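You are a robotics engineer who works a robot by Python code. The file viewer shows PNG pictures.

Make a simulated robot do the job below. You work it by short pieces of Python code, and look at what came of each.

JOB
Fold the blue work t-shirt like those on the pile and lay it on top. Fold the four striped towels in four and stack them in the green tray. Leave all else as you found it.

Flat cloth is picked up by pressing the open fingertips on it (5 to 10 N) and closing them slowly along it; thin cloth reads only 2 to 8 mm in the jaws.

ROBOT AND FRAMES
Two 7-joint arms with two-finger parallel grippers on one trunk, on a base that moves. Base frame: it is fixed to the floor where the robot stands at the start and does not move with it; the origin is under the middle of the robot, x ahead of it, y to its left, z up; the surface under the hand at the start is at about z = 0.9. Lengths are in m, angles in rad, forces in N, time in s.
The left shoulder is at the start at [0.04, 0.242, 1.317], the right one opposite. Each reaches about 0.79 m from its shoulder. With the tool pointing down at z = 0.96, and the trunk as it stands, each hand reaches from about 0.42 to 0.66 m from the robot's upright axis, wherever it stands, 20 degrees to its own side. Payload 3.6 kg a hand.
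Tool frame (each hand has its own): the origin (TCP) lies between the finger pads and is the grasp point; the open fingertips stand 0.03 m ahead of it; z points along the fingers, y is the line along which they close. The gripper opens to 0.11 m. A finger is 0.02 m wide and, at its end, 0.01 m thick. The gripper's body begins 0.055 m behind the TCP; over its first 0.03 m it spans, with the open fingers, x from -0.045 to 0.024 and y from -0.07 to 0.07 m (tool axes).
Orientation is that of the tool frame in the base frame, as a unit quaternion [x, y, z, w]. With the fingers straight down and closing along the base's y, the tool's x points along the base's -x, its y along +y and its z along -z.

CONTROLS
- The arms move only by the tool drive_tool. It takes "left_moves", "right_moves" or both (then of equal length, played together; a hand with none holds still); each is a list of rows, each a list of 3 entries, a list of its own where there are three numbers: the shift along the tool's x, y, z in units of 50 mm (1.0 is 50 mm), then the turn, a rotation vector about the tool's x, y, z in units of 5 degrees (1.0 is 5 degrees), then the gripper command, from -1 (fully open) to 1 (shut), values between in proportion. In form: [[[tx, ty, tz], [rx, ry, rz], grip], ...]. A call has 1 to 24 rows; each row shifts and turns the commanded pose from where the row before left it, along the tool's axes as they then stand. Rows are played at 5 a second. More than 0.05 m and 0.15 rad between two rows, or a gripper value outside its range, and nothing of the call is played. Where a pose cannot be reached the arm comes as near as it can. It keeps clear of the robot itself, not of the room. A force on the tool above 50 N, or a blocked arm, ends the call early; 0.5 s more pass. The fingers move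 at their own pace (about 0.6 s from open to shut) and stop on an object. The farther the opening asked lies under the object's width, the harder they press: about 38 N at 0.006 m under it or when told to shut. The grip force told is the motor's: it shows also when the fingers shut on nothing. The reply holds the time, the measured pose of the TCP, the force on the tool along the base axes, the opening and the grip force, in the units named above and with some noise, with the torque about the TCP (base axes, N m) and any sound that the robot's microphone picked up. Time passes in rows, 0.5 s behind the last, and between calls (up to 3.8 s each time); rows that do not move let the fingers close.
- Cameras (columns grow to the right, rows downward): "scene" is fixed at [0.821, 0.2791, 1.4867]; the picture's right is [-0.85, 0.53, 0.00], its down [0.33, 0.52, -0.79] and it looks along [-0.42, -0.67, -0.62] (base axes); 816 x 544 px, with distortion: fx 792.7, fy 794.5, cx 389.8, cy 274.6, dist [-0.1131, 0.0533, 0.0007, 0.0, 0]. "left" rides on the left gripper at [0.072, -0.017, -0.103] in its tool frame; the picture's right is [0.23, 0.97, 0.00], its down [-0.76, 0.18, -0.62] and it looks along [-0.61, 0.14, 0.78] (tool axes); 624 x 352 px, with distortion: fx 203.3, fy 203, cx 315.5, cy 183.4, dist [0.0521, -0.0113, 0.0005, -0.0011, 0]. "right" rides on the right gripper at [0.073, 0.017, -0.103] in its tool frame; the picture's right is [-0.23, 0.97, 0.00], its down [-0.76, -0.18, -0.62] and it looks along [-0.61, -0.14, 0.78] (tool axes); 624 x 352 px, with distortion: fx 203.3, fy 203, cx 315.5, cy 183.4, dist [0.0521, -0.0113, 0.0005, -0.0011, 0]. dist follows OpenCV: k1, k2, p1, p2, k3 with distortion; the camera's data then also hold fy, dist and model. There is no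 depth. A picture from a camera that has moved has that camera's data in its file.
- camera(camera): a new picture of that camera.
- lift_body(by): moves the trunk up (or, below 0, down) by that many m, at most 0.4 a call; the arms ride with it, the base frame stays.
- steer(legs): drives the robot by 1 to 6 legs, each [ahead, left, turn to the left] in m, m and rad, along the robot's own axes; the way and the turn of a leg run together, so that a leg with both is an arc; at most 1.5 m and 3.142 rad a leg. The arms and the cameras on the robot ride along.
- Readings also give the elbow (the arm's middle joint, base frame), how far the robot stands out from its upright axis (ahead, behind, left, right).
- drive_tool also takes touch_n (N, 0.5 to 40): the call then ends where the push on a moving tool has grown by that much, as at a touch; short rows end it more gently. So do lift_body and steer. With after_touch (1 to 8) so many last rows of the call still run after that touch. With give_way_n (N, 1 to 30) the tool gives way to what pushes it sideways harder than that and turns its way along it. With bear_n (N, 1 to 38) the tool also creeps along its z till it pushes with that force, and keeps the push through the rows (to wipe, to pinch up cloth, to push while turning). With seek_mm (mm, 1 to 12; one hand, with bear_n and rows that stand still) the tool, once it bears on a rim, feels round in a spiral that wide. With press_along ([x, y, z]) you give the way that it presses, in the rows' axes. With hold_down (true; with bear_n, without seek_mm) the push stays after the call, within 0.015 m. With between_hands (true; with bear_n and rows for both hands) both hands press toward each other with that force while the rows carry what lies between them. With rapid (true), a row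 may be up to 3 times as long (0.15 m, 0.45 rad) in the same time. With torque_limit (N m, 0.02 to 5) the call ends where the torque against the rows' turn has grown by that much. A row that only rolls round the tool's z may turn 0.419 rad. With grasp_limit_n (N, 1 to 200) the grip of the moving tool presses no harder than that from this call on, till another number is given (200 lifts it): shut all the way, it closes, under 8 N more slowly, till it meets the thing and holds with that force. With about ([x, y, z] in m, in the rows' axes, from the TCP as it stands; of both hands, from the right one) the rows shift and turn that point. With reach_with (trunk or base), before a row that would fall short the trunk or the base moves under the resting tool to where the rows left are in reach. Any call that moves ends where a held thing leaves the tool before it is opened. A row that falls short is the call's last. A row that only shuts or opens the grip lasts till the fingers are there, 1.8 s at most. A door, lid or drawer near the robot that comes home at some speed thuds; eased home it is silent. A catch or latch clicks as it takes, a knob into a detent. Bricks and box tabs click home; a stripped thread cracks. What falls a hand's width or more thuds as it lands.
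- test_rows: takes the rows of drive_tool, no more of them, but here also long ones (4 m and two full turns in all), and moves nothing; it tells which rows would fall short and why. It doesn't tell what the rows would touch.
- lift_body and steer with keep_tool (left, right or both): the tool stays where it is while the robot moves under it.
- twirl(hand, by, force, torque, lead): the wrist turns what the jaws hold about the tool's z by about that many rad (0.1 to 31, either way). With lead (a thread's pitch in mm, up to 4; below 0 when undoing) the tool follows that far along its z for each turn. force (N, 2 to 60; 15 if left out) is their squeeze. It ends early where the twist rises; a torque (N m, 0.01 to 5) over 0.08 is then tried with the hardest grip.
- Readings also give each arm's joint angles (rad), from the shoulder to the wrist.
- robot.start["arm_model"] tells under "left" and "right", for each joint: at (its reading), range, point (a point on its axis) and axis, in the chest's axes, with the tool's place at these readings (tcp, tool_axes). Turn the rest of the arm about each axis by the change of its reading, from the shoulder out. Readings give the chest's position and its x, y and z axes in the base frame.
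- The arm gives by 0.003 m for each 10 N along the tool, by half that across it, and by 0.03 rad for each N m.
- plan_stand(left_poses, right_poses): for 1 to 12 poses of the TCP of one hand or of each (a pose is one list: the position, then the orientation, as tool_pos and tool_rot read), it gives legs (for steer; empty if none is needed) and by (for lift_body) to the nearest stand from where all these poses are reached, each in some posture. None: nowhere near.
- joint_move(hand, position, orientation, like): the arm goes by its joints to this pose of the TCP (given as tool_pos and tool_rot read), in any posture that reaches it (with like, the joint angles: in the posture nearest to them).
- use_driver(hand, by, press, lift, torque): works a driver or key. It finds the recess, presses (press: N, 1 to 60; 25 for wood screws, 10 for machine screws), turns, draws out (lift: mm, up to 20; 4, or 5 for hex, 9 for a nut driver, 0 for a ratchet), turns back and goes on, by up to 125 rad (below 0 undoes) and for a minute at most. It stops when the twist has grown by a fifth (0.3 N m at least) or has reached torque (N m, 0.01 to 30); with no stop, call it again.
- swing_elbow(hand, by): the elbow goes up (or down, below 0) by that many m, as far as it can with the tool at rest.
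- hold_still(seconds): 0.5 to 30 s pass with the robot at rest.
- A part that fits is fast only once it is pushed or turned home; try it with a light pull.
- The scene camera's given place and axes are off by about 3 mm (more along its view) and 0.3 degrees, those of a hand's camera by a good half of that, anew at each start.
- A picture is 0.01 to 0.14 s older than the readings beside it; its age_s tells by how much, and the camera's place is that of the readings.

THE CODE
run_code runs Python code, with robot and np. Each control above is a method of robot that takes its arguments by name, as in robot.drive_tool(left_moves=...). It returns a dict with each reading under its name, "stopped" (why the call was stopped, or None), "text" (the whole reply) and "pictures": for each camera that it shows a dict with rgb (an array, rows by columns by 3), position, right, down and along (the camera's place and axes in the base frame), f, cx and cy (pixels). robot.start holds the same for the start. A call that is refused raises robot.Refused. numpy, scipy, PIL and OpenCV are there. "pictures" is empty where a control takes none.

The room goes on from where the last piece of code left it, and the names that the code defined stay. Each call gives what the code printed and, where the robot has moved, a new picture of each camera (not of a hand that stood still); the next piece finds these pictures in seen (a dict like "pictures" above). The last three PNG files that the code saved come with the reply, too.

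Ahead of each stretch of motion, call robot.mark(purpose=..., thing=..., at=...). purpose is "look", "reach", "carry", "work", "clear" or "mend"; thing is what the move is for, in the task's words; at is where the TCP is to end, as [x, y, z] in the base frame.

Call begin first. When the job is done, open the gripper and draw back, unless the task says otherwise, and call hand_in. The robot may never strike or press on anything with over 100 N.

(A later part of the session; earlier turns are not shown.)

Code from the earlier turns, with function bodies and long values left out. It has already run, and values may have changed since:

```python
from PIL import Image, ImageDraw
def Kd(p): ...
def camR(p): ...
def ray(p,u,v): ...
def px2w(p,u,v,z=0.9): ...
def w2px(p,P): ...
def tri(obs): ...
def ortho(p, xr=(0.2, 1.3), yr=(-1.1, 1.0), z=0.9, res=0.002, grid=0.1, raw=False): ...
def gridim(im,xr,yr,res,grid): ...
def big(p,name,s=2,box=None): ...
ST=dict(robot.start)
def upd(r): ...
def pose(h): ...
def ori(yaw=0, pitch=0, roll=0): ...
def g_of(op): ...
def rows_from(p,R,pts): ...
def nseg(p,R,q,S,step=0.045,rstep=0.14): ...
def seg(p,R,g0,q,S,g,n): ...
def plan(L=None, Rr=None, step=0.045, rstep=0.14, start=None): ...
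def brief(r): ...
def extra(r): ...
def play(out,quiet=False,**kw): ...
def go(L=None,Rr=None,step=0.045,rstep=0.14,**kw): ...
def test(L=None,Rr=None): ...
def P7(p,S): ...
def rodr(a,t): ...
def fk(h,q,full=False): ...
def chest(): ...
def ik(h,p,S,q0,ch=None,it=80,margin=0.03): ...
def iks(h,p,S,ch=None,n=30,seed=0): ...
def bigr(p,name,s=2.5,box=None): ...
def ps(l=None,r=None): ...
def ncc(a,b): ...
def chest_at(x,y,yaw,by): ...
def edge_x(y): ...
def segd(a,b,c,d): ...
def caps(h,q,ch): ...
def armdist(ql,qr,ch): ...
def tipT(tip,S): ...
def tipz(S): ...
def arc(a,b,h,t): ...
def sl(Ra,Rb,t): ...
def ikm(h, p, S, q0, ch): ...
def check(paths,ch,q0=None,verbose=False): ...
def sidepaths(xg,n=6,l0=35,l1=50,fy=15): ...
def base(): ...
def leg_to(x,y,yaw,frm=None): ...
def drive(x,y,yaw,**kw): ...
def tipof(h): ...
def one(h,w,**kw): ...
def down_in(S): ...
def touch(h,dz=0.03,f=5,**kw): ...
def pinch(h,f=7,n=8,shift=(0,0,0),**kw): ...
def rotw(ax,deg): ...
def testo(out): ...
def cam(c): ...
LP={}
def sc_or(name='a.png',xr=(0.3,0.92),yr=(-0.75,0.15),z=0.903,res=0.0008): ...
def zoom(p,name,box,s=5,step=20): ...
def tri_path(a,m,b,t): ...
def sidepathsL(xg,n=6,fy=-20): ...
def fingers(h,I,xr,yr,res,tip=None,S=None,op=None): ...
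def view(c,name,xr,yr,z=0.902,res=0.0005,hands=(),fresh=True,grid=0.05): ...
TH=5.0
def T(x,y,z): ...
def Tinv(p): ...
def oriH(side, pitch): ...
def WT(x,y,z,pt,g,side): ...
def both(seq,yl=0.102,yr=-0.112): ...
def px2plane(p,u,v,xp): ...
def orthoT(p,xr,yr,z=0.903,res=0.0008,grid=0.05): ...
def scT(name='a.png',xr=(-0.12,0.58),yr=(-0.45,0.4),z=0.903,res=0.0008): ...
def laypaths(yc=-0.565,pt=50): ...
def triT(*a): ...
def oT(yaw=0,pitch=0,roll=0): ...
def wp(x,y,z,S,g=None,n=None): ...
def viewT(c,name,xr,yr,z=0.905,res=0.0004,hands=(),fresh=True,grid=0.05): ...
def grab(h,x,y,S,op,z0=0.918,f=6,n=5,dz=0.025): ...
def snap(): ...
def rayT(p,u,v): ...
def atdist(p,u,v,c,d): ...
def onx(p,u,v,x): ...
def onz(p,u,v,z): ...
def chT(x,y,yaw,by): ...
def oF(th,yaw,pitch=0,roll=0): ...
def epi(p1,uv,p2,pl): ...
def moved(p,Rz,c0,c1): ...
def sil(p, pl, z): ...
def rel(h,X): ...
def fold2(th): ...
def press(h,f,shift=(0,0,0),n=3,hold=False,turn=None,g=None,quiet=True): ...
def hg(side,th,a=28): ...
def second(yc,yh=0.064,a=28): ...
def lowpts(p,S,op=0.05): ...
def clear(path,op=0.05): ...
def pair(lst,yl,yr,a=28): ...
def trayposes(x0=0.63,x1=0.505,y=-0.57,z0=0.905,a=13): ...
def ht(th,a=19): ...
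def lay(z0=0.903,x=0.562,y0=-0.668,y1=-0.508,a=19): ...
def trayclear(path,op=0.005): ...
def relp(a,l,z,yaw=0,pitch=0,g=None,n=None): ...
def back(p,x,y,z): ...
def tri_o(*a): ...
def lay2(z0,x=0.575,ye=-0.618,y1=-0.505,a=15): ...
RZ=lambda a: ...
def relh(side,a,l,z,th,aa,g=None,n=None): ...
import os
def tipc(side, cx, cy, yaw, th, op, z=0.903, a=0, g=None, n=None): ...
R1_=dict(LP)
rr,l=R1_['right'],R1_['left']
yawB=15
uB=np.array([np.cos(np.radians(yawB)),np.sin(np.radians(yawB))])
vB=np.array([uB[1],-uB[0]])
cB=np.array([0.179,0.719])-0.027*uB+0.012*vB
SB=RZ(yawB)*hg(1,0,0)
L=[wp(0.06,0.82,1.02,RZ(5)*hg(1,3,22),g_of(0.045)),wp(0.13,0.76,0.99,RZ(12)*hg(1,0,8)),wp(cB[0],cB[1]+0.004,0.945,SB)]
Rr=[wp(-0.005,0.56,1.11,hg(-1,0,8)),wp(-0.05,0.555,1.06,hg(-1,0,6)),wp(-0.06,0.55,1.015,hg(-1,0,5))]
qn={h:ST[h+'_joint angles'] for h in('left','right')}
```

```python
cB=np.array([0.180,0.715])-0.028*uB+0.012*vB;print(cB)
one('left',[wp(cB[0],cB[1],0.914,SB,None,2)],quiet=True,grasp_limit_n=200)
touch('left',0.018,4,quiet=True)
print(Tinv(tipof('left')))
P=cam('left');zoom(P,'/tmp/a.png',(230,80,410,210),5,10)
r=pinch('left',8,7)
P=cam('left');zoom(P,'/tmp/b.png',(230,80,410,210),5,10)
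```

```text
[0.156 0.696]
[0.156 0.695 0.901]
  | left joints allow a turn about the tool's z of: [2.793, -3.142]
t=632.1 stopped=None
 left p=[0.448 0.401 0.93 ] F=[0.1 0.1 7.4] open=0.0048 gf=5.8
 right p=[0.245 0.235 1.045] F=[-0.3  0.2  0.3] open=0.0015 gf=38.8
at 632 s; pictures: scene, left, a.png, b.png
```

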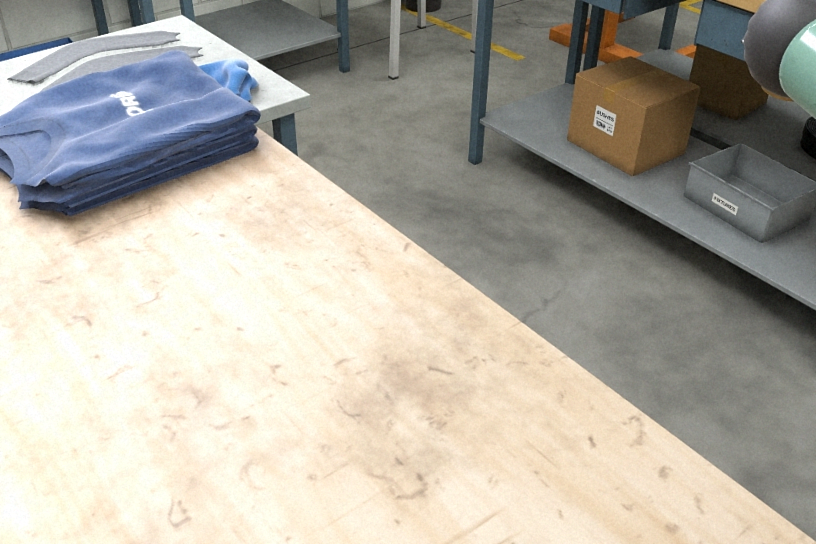

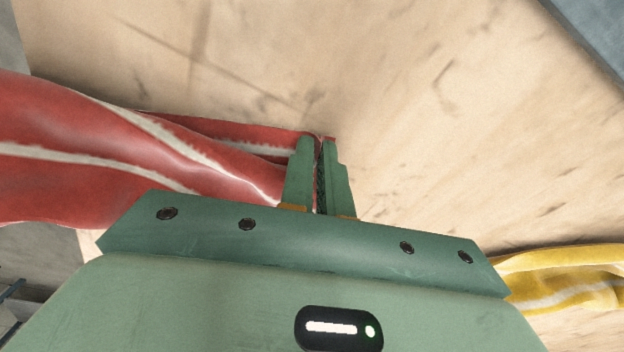

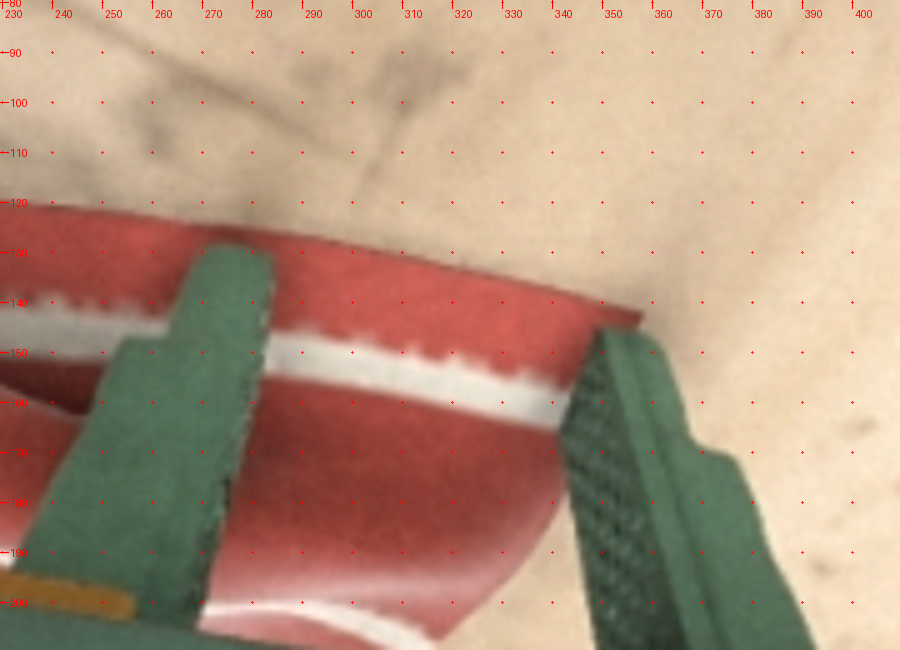

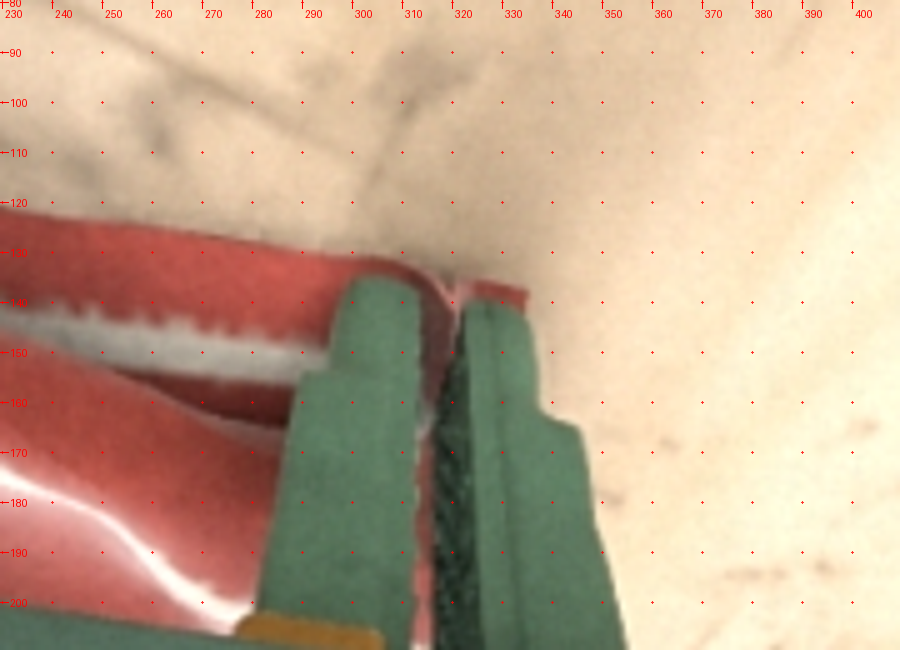

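```python
import linecache
ks=[k for k in linecache.cache if str(k).startswith('<')]
print(len(ks),ks[:3],ks[-3:])
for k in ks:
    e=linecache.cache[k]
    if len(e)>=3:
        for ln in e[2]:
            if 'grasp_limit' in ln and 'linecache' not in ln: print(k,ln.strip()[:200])
```

```text
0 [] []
at 632 s; pictures: none, as the robot has not moved
```

```python
print(plan.__code__.co_filename, lay2.__code__.co_filename)
ks=list(linecache.cache)
mine=[k for k in ks if os.path.dirname(str(k))==os.path.dirname(plan.__code__.co_filename)]
print(len(mine))
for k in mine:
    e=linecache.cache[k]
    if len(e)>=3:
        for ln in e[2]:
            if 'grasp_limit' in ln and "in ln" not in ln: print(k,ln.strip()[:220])
```

```text
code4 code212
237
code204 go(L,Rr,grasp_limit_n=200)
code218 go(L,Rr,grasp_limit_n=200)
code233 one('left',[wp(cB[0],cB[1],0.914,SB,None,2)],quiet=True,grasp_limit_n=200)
at 632 s; pictures: none, as the robot has not moved
```

```python
yawA=-43
uA=np.array([np.cos(np.radians(yawA)),np.sin(np.radians(yawA))]);vA=np.array([-uA[1],uA[0]])
cA=np.array([0.101,0.483])-0.028*uA+0.012*vA;print(cA)
SA=RZ(yawA)*hg(-1,0,0)
g=g_of(0.045)
Rr=[wp(-0.015,0.575,0.995,hg(-1,0,8)),wp(0.028,0.582,0.95,hg(-1,0,10),None,2),wp(0.028,0.582,0.951,hg(-1,0,10),g_of(0.025),2),wp(0.035,0.565,0.985,RZ(-8)*hg(-1,0,8),g_of(0.035)),wp(0.07,0.525,0.975,RZ(-30)*hg(-1,0,3),g),wp(cA[0],cA[1],0.942,SA,g)]
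L=[wp(cB[0],cB[1],0.906,SB)]*6
qn={h:ST[h+'_joint angles'] for h in('left','right')}
print(check(plan(L,Rr),chT(-0.429,0.698,1.9,-0.085),qn))
robot.mark(purpose='reach',thing='red striped towel',at=list(tipT(T(cA[0],cA[1],0.902),SA)))
go(L,Rr)
viewT('right','/tmp/a.png',(0.0,0.18),(0.44,0.62),0.903,0.00025,hands=('right',),grid=0.02)
P=cam('left');zoom(P,'/tmp/b.png',(230,80,410,210),5,10)
```

```text
[0.089 0.511]
({'left': 0.0002, 'right': 0.0001}, 0.056, 1.105, 0.21)
  | left joints allow a turn about the tool's z of: [2.967, -3.142] | right joints allow a turn about the tool's z of: [2.618, -3.84]
t=635.2 stopped=None
 left p=[0.448 0.403 0.933] F=[0.  0.2 0. ] open=0.0024 gf=38.0
 right p=[0.398 0.211 0.972] F=[-0.2  0.2  0.6] open=0.0445 gf=0.1
at 636 s; pictures: scene, right, a.png, b.png
```

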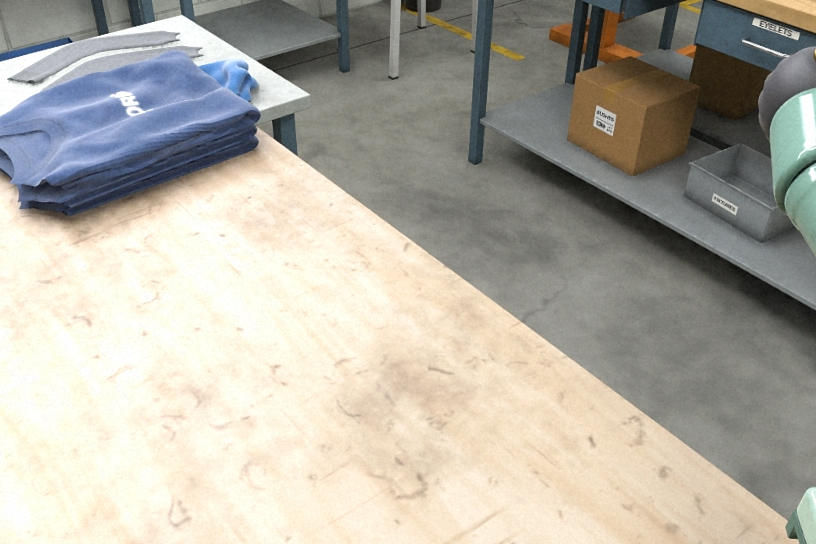

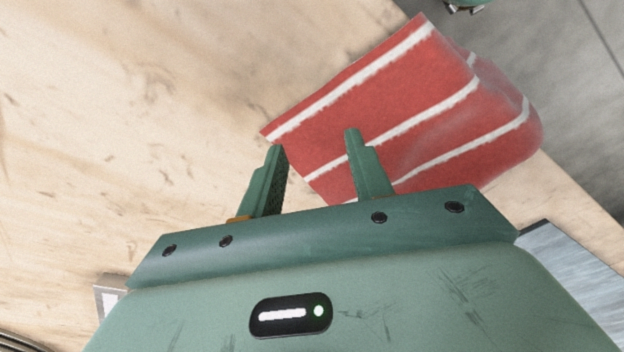

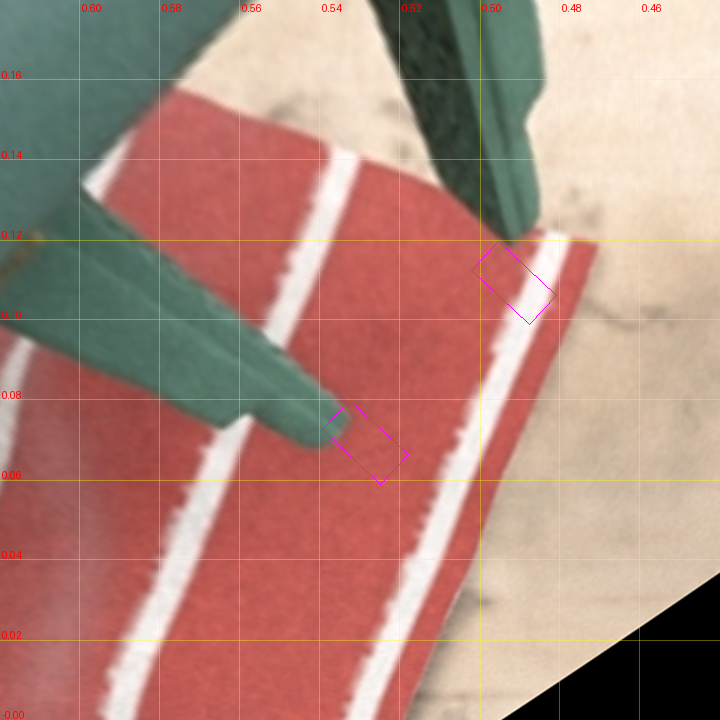

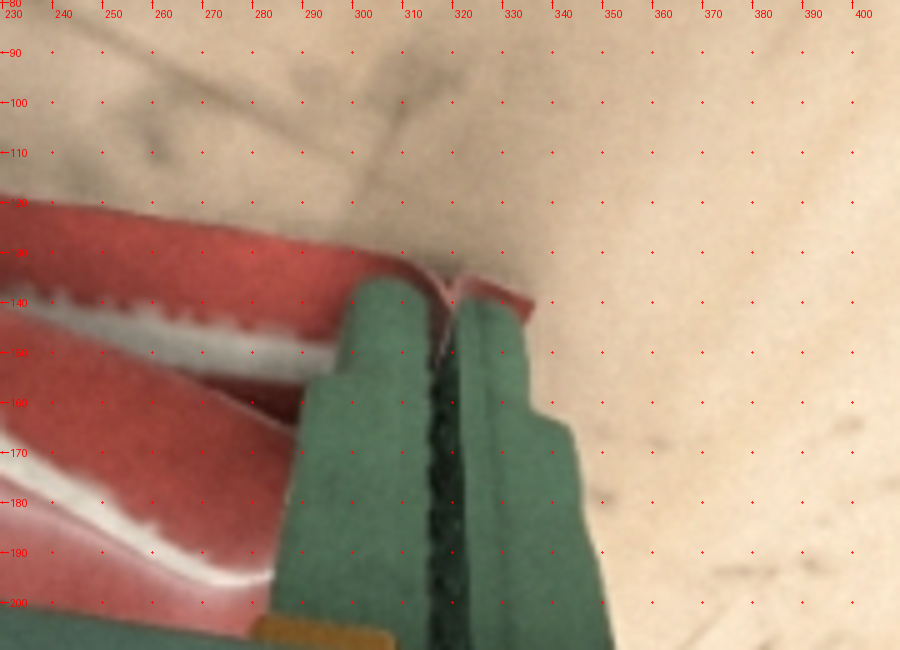

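```python
yawA=-22
uA=np.array([np.cos(np.radians(yawA)),np.sin(np.radians(yawA))]);vA=np.array([-uA[1],uA[0]])
cA=np.array([0.119,0.4705])-0.028*uA+0.0125*vA;print(cA)
SA=RZ(yawA)*hg(-1,0,0)
one('right',[wp(cA[0],cA[1],0.914,SA,None,3)],quiet=True)
touch('right',0.018,4,quiet=True)
print(Tinv(tipof('right')))
P=cam('right');zoom(P,'/tmp/a.png',(230,80,410,210),5,10)
r=pinch('right',8,7)
P=cam('right');zoom(P,'/tmp/b.png',(230,80,410,210),5,10)
```

```text
[0.098 0.493]
[0.097 0.493 0.901]
  | right joints allow a turn about the tool's z of: [3.142, -3.316]
t=642.7 stopped=None
 left p=[0.448 0.403 0.933] F=[-0.2  0.1 -0.1] open=0.0024 gf=37.9
 right p=[0.408 0.195 0.931] F=[1.  0.5 8. ] open=0.0024 gf=38.2
at 643 s; pictures: scene, right, a.png, b.png
```

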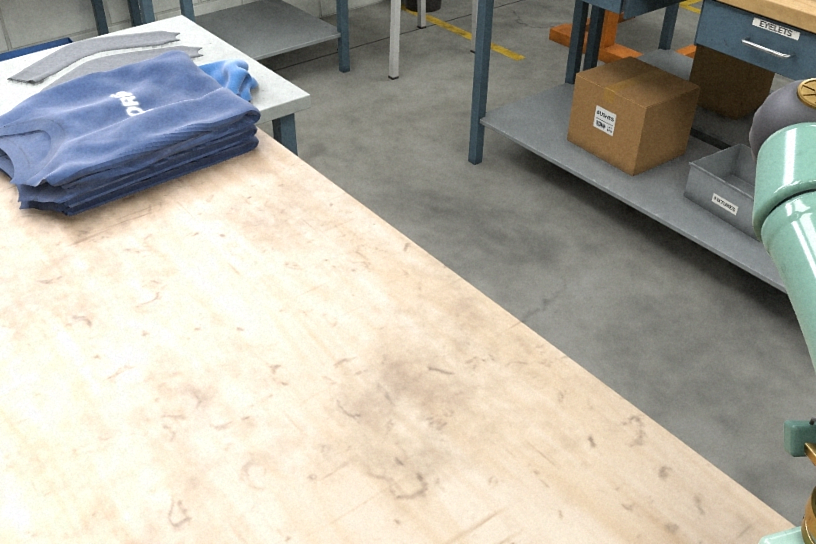

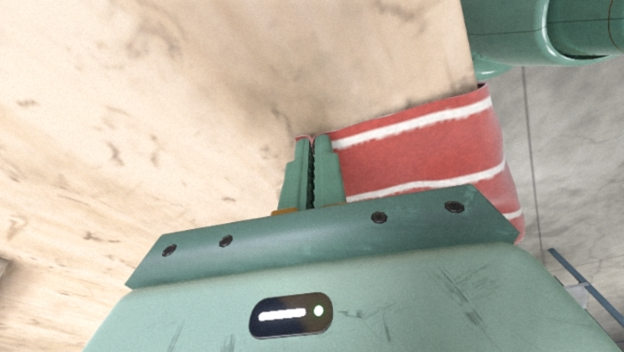

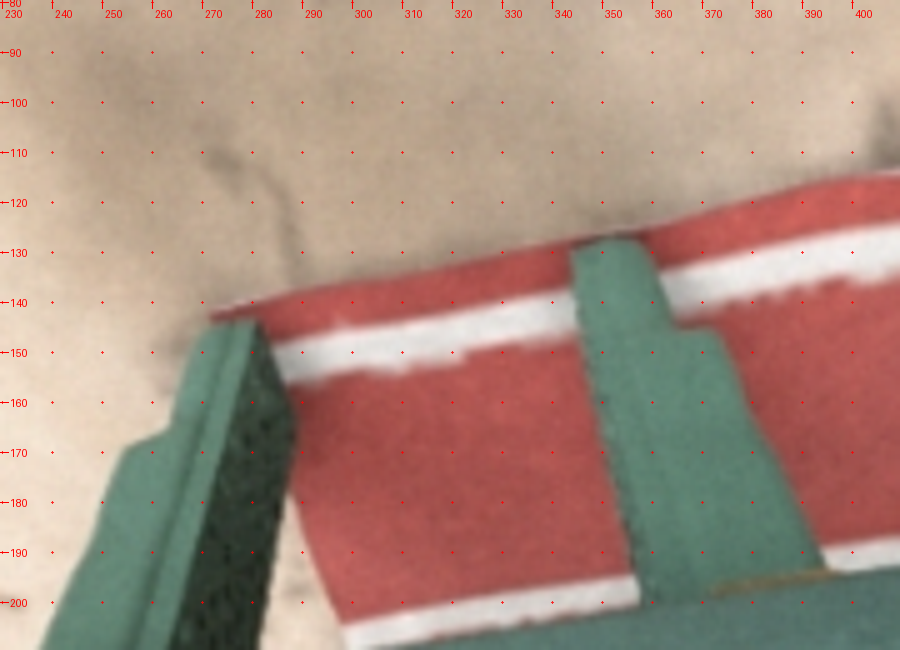

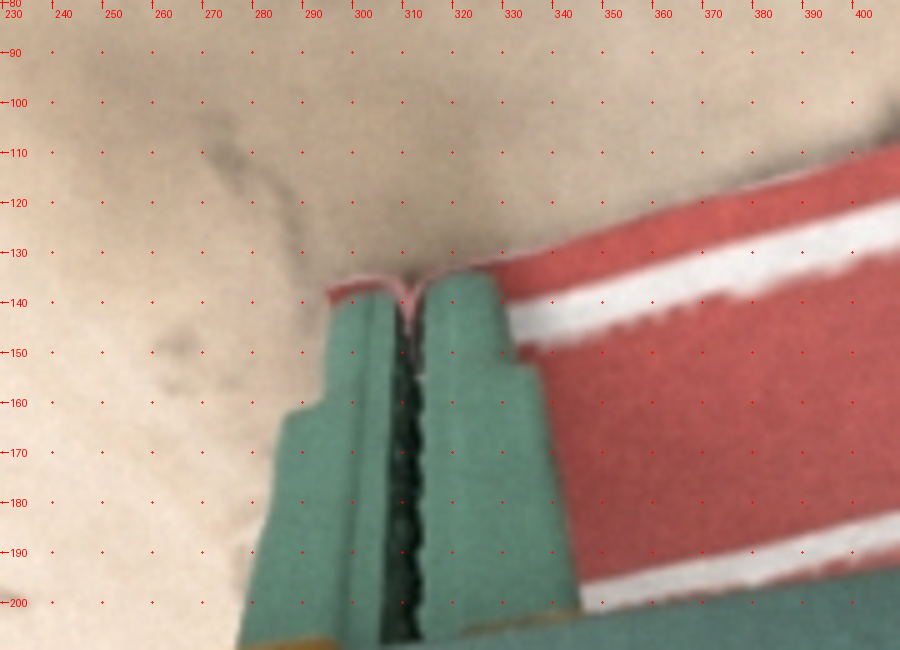

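```python
L=[wp(0.15,0.705,0.96,RZ(10)*hg(1,0,0),None,3),wp(0.10,0.745,1.10,RZ(3)*hg(1,0,2)),relh(1,0.45,0.114,1.255,0,4)]
Rr=[wp(0.11,0.493,0.96,RZ(-14)*hg(-1,0,0),None,3),wp(0.095,0.522,1.10,RZ(-2)*hg(-1,0,2)),relh(-1,0.45,-0.114,1.255,0,4)]
qn={h:ST[h+'_joint angles'] for h in('left','right')}
print(check(plan(L,Rr),chT(-0.429,0.698,1.9,-0.085),qn));t_=test(L,Rr)
```

```text
({'left': 0.0111, 'right': 0.0113}, 0.107, 1.147, 0.03)
left hand would fall short: row 3 (row 3: joint 5 at its end (1 is at the shoulder); short by 0.008 m and 0.0 rad; another posture of the arm reaches the last pose; with reach_with the robot looks for a place from which the rows are in reach)
at 643 s; pictures: scene
```

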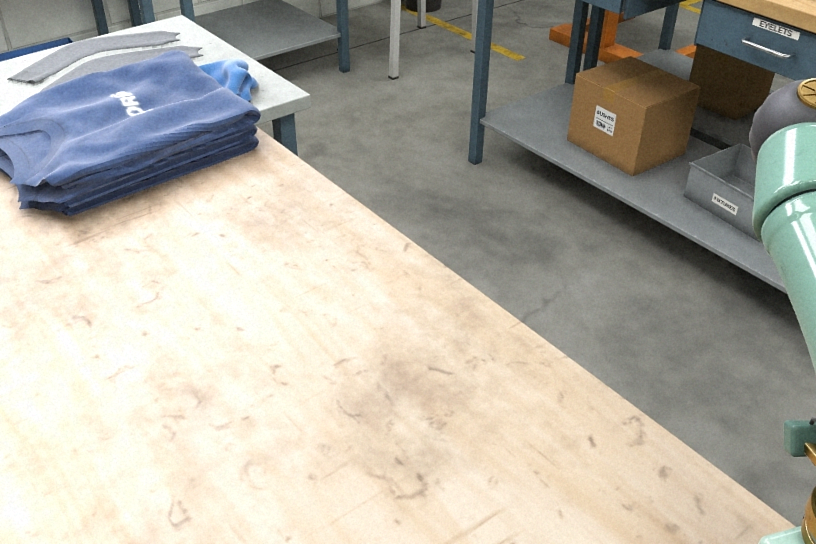

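```python
ch=chT(-0.345,-0.045,0,-0.085)
for a_ in(2,6,10,14):
    for th0 in(0,10,20):
        lst=[(0.10,0,1.24,th0),(0.10,0,1.215,th0),(0.18,0,1.15,th0/2),(0.27,0,1.064,0),(0.20,0,0.998,12),(0.145,0,0.915,27)]
        Lx,Rx=pair(lst,-0.045+0.116,-0.045-0.116,a_)
        print(a_,th0,check({'left':Lx,'right':Rx},ch,qn))
```

```text
2 0 ({'left': 0.0058, 'right': 0.0059}, 0.141, 1.061, 0.03)
2 10 ({'left': 0.0001, 'right': 0.0002}, 0.141, 1.056, 0.16)
2 20 ({'left': 0.0001, 'right': 0.0002}, 0.141, 1.058, 0.34)
6 0 ({'left': 0.0006, 'right': 0.0008}, 0.159, 1.056, 0.03)
6 10 ({'left': 0.0002, 'right': 0.0002}, 0.159, 1.053, 0.2)
6 20 ({'left': 0.0002, 'right': 0.0002}, 0.159, 1.054, 0.37)
10 0 ({'left': 0.0001, 'right': 0.0002}, 0.177, 1.047, 0.04)
10 10 ({'left': 0.0001, 'right': 0.0002}, 0.177, 1.049, 0.23)
10 20 ({'left': 0.0001, 'right': 0.0002}, 0.177, 1.05, 0.41)
14 0 ({'left': 0.0001, 'right': 0.0002}, 0.187, 1.044, 0.07)
14 10 ({'left': 0.0001, 'right': 0.0002}, 0.187, 1.046, 0.26)
14 20 ({'left': 0.0001, 'right': 0.0002}, 0.187, 1.047, 0.44)
at 643 s; pictures: none, as the robot has not moved
```

```python
L=[wp(0.15,0.705,0.96,RZ(10)*hg(1,0,0),None,3),wp(0.10,0.745,1.10,RZ(3)*hg(1,5,2)),relh(1,0.45,0.114,1.25,12,4)]
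Rr=[wp(0.11,0.493,0.96,RZ(-14)*hg(-1,0,0),None,3),wp(0.095,0.522,1.10,RZ(-2)*hg(-1,5,2)),relh(-1,0.45,-0.114,1.25,12,4)]
t_=test(L,Rr)
robot.mark(purpose='carry',thing='red striped towel',at=list(tipT(T(0.10,0.07,1.25),hg(1,12,4))))
if 'every row' in t_['text']:
    go(L,Rr,step=0.04)
    snap()
    Image.fromarray(LP['left']['rgb']).resize((1248,704),Image.LANCZOS).save('/tmp/a.png')
    Image.fromarray(LP['right']['rgb']).resize((1248,704),Image.LANCZOS).save('/tmp/b.png')
```

```text
every row is in reach
  | left joints allow a turn about the tool's z of: [3.84, -3.316] | right joints allow a turn about the tool's z of: [3.316, -3.84]
t=646.3 stopped=None
 left p=[0.291 0.521 1.279] F=[ 0.   0.1 -0.7] open=0.0024 gf=38.3
 right p=[0.32  0.292 1.276] F=[0.  0.4 0.4] open=0.0024 gf=37.6
at 649 s; pictures: scene, right, left, a.png, b.png
```

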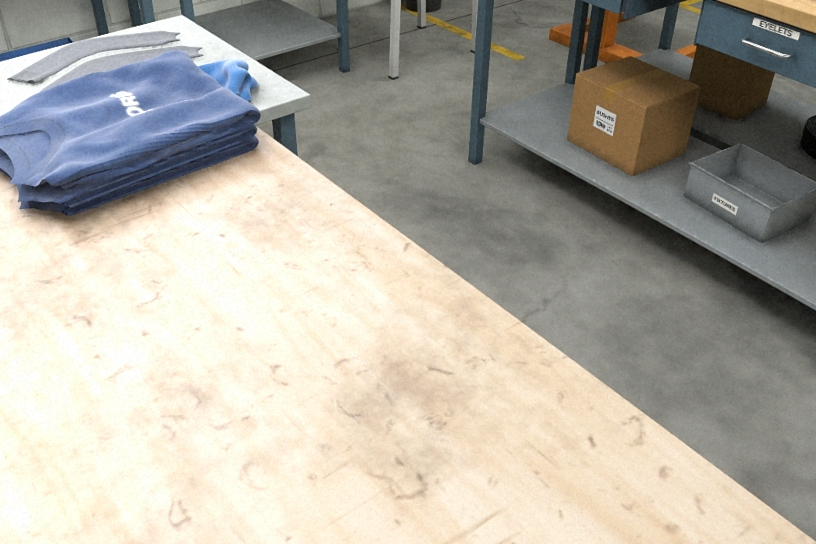

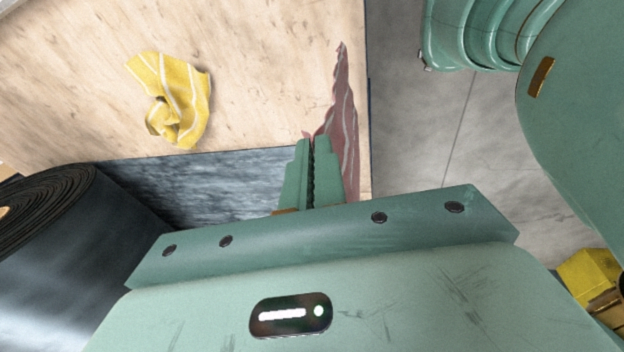

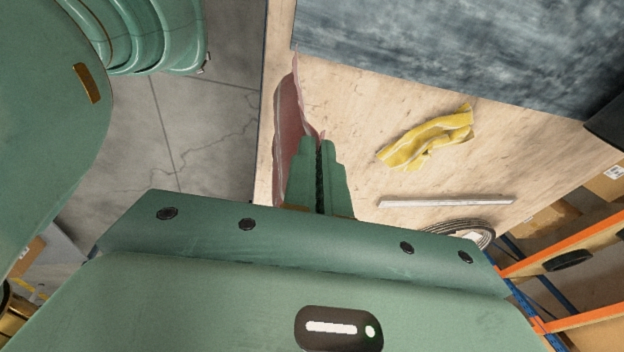

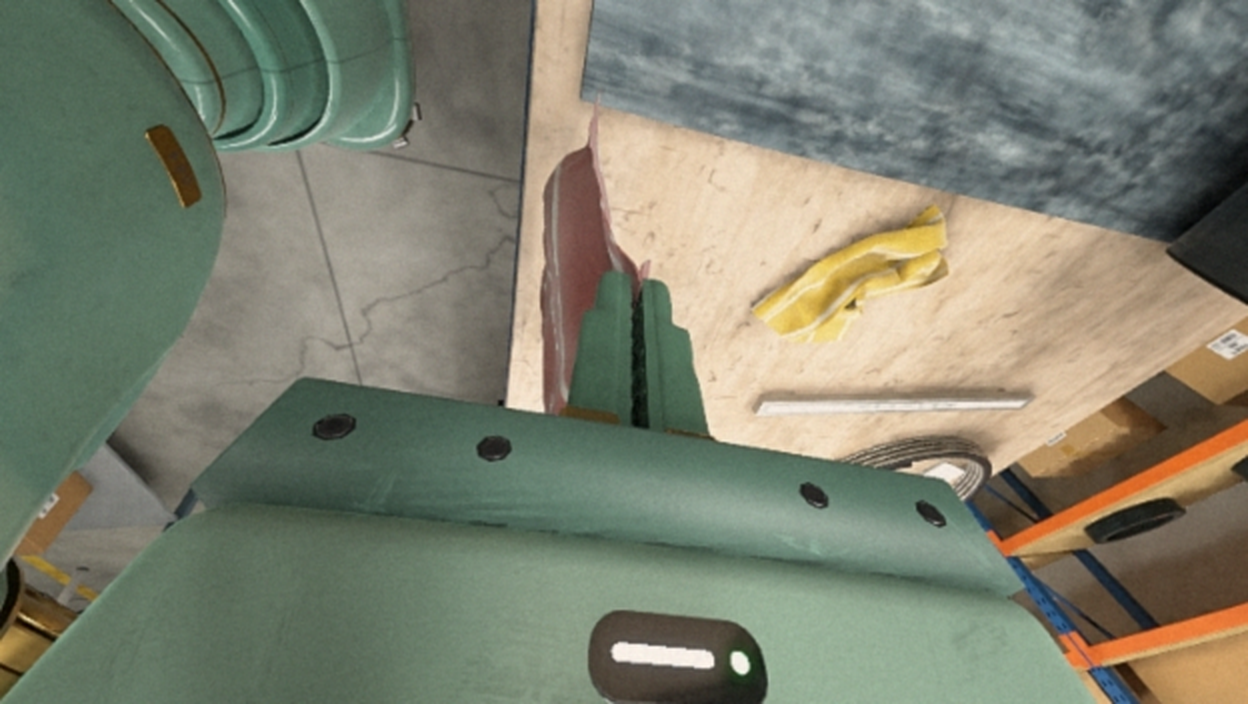

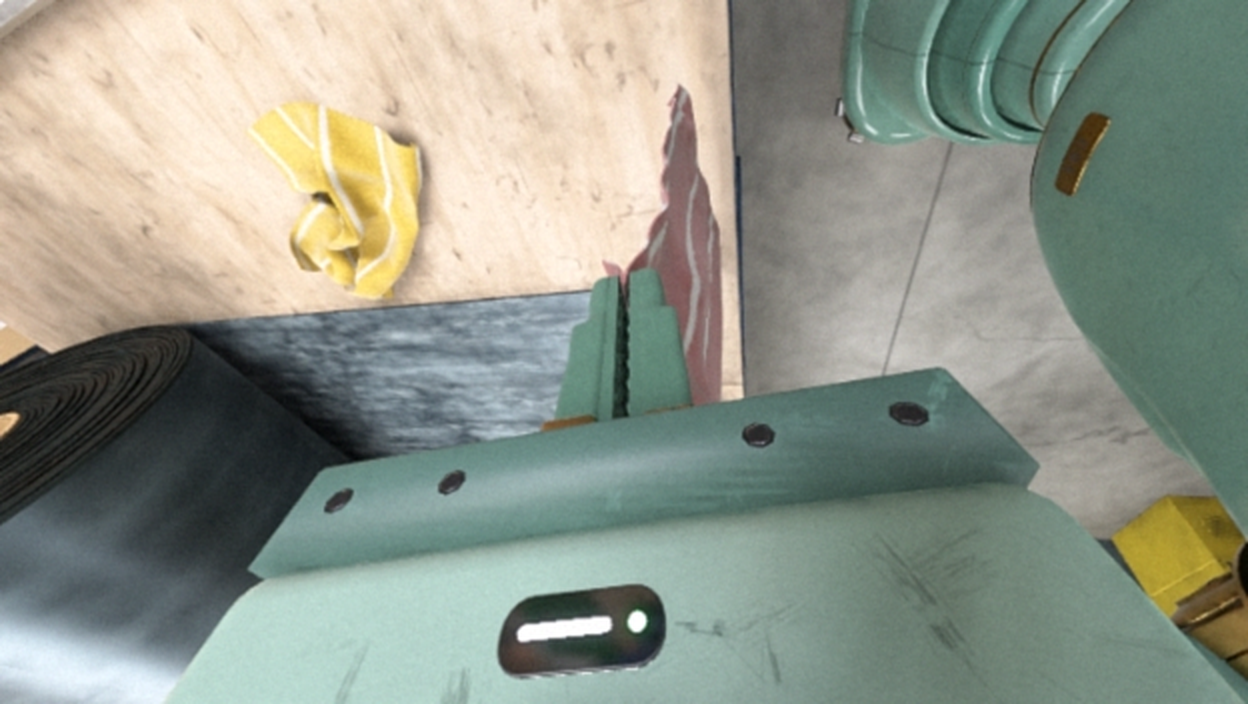

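```python
Y0_=dict(LP)
b=T(-0.347,-0.045,0.9);r=drive(b[0],b[1],TH)
print(Tinv(np.r_[base()[:2],0]),Tinv(tipof('right')),Tinv(tipof('left')))
snap()
zoom(LP['left'],'/tmp/a.png',(230,20,400,220),4)
zoom(LP['right'],'/tmp/b.png',(230,20,400,220),4)
```

```text
t=654.2 stopped=None
 left p=[ 0.435 -0.22   1.279] F=[-0.1  0.1 -0.7] open=0.0024 gf=37.7
 right p=[ 0.451 -0.45   1.276] F=[-0.2  0.4  0.2] open=0.0024 gf=38.3
 base [ 0.002 -0.366] 3.8
[-0.355 -0.031  0.   ] [ 0.091 -0.151  1.247] [0.095 0.075 1.25 ]
at 655 s; pictures: scene, right, left, a.png, b.png
```

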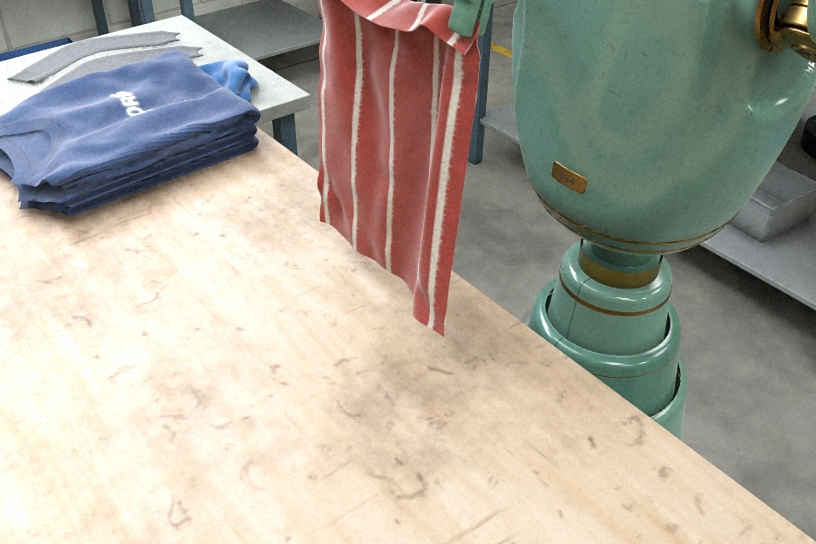

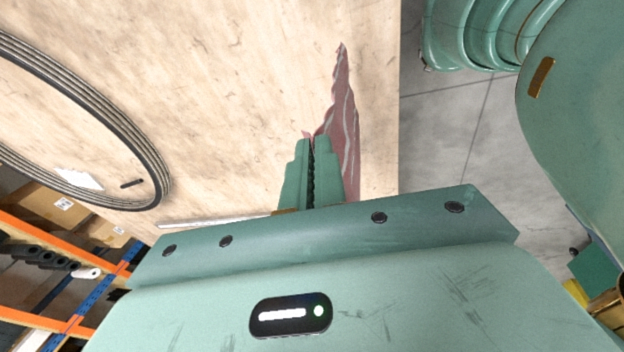

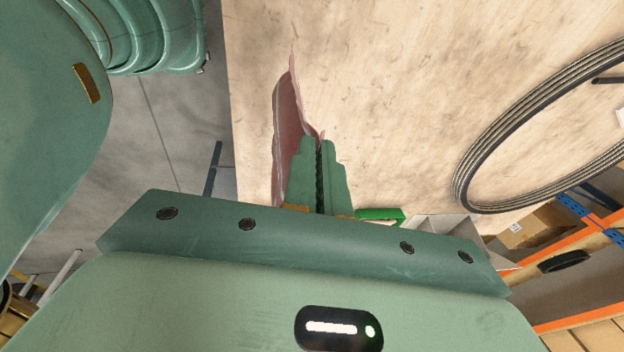

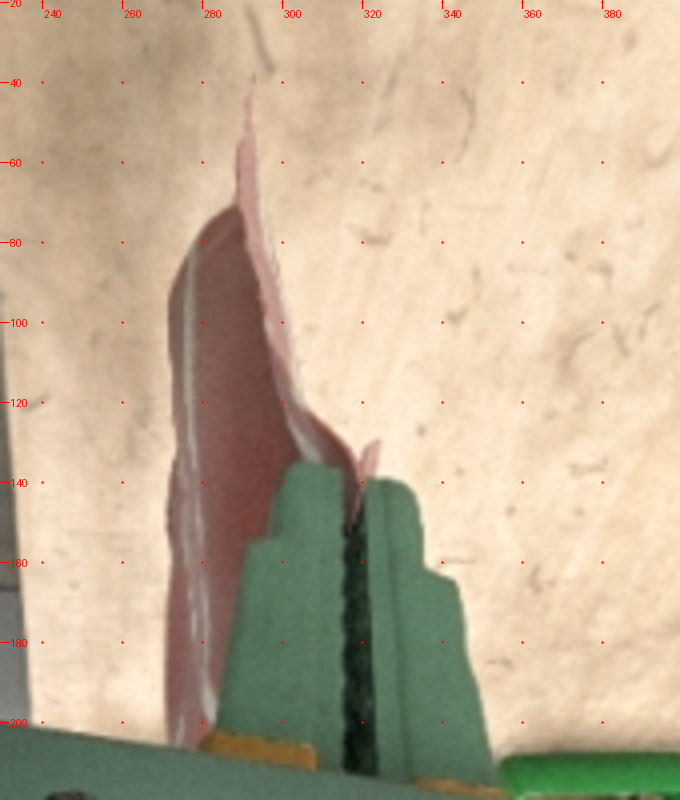

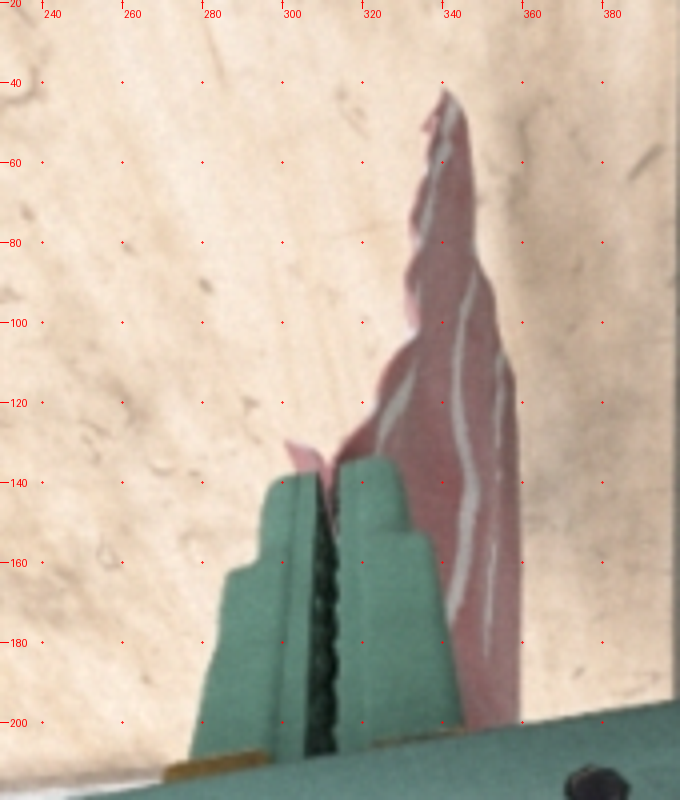

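```python
yl,yr=-0.038+0.118,-0.038-0.118
L,Rr=pair([(0.10,0,1.245,12,None,3),(0.10,0,1.245,12,None,2)],yl,yr,0)
t_=test(L,Rr)
robot.mark(purpose='work',thing='red striped towel',at=list(L[-1][0]))
go(L,Rr)
print(Tinv(tipof('right')),Tinv(tipof('left')))
snap()
zoom(LP['left'],'/tmp/a.png',(230,20,400,220),4)
zoom(LP['right'],'/tmp/b.png',(230,20,400,220),4)
```

```text
every row is in reach
  | left joints allow a turn about the tool's z of: [3.84, -3.142] | right joints allow a turn about the tool's z of: [3.316, -3.84]
t=656.9 stopped=None
 left p=[ 0.44  -0.217  1.275] F=[-0.3  0.  -0.6] open=0.0024 gf=37.9
 right p=[ 0.461 -0.452  1.274] F=[-0.2  0.5  0.5] open=0.0024 gf=38.1
[ 0.101 -0.156  1.244] [0.1   0.08  1.245]
at 657 s; pictures: scene, right, left, a.png, b.png
```

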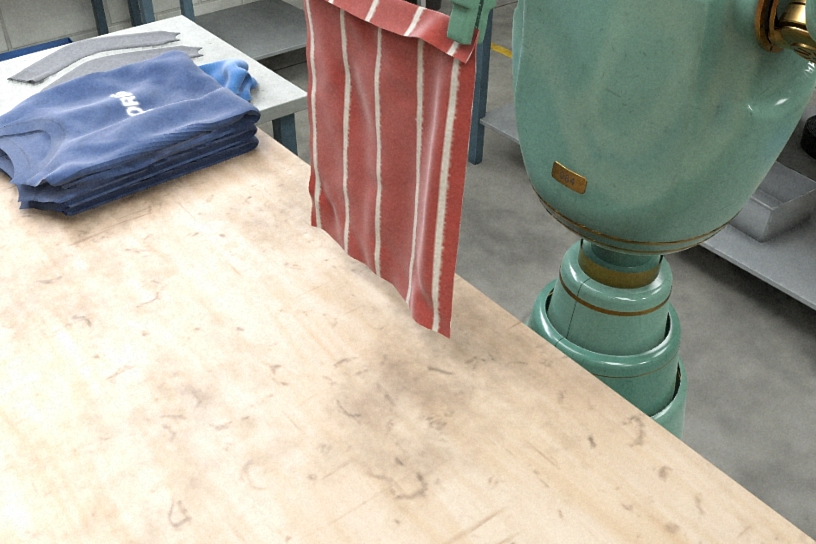

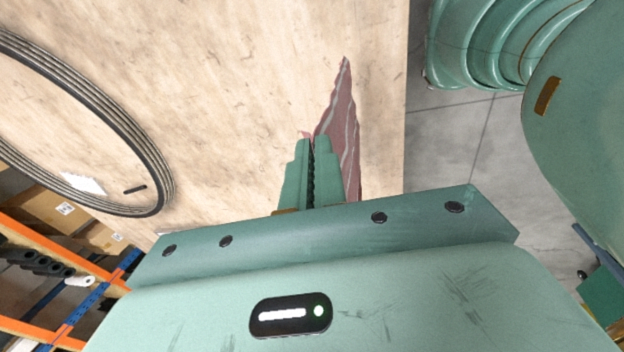

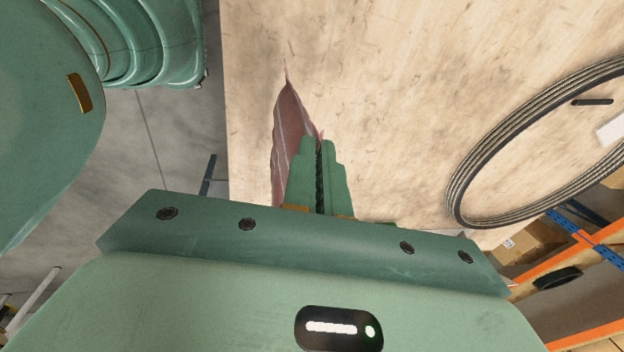

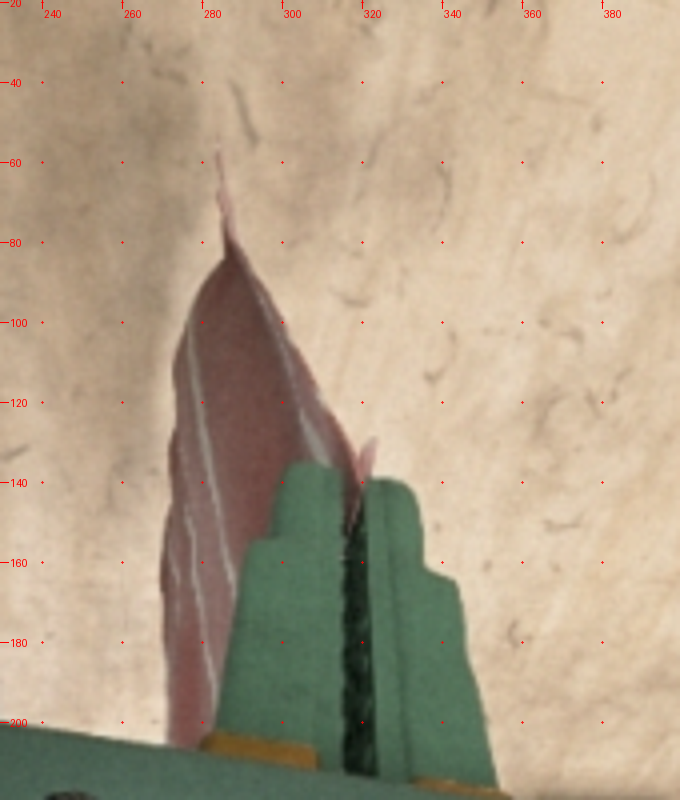

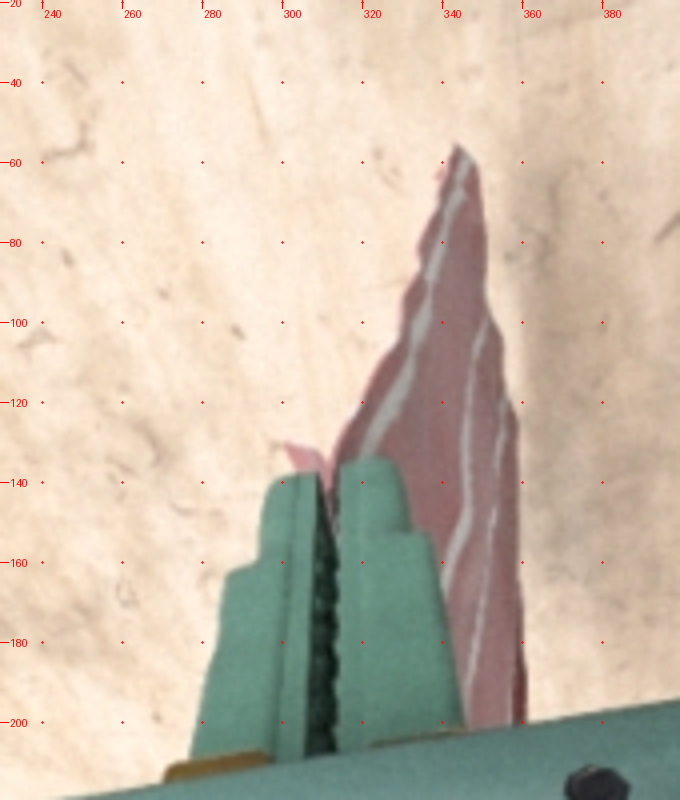

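```python
zoom(LP['scene'],'/tmp/a.png',(280,0,520,350),3)
triT((LP['scene'],450.5,337),(LP['left'],283.5,56))
triT((LP['scene'],311,224.5),(LP['right'],344,55.5))
triT((LP['scene'],311,224.5),(LP['right'],339,62))
```

```text
[0.101 0.089 0.928] [4.2 2.9]
[ 0.109 -0.164  0.933] [1.9 1.3]
[ 0.116 -0.156  0.94 ] [3.8 2.5]
at 657 s; pictures: a.png
```

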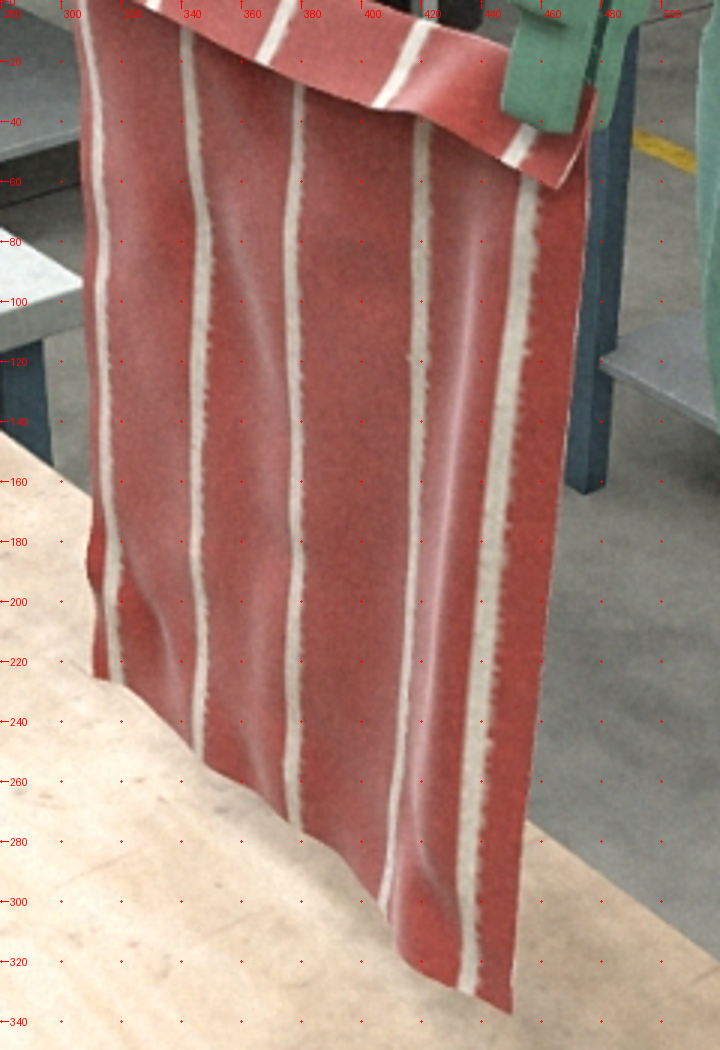

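```python
yl,yr=-0.038+0.1195,-0.038-0.1195
L,Rr=pair([(0.108,0,1.222,8,None,2),(0.15,0,1.19,4,None,2),(0.225,0,1.125,0,None,4),(0.292,0,1.058,0,None,4)],yl,yr,0)
t_=test(L,Rr)
robot.mark(purpose='work',thing='red striped towel',at=list(tipT(T(0.159,yl,0.915),hg(1,27,0))))
if 'every row' in t_['text']:
    go(L,Rr)
    snap()
    scT('/tmp/c.png',(0.0,0.38),(-0.25,0.15),0.903,0.0005)
    viewT('left','/tmp/a.png',(0.04,0.36),(-0.2,0.14),0.903,0.0005,fresh=False)
    viewT('right','/tmp/b.png',(0.04,0.36),(-0.2,0.14),0.903,0.0005,fresh=False)
```

```text
right hand would fall short: row 4 (row 4: the arm is stretched; short by 0.004 m and 0.0 rad; the last pose is in reach with the trunk moved by -0.05 m; with reach_with the robot looks for a place from which the rows are in reach)
at 657 s; pictures: scene
```

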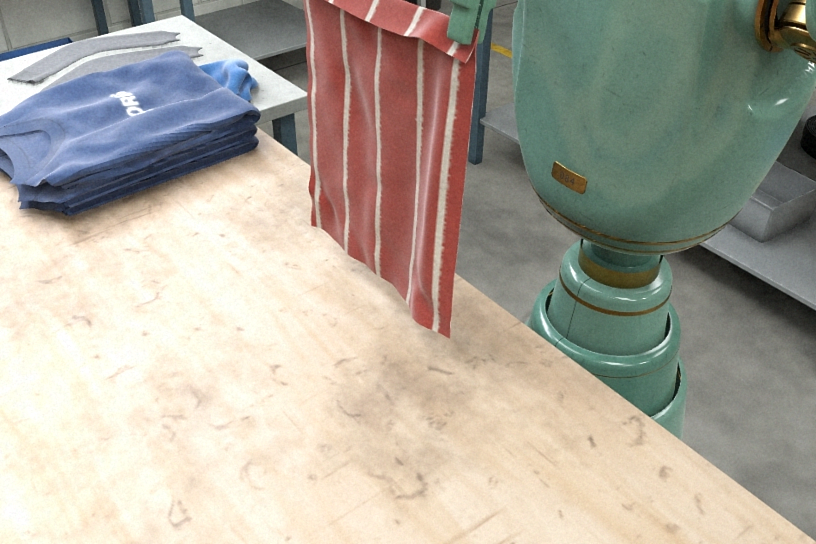

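```python
L,Rr=pair([(0.108,0,1.222,9,None,2),(0.15,0,1.19,7,None,2),(0.225,0,1.125,6,None,4),(0.29,0,1.059,6,None,4)],yl,yr,0)
t_=test(L,Rr)
if 'every row' in t_['text']:
    go(L,Rr)
    snap()
    scT('/tmp/c.png',(0.0,0.38),(-0.25,0.15),0.903,0.0005)
    viewT('left','/tmp/a.png',(0.04,0.36),(-0.2,0.14),0.903,0.0005,fresh=False)
    viewT('right','/tmp/b.png',(0.04,0.36),(-0.2,0.14),0.903,0.0005,fresh=False)
```

```text
every row is in reach
  | left joints allow a turn about the tool's z of: [2.793, -3.491] | right joints allow a turn about the tool's z of: [3.665, -2.618]
t=660.3 stopped=None
 left p=[ 0.632 -0.199  1.088] F=[ 0.  -3.2 -0.4] open=0.0024 gf=38.2
 right p=[ 0.652 -0.436  1.088] F=[-0.4  3.5  0.3] open=0.0024 gf=37.9
at 661 s; pictures: scene, right, left, c.png, a.png, b.png
```

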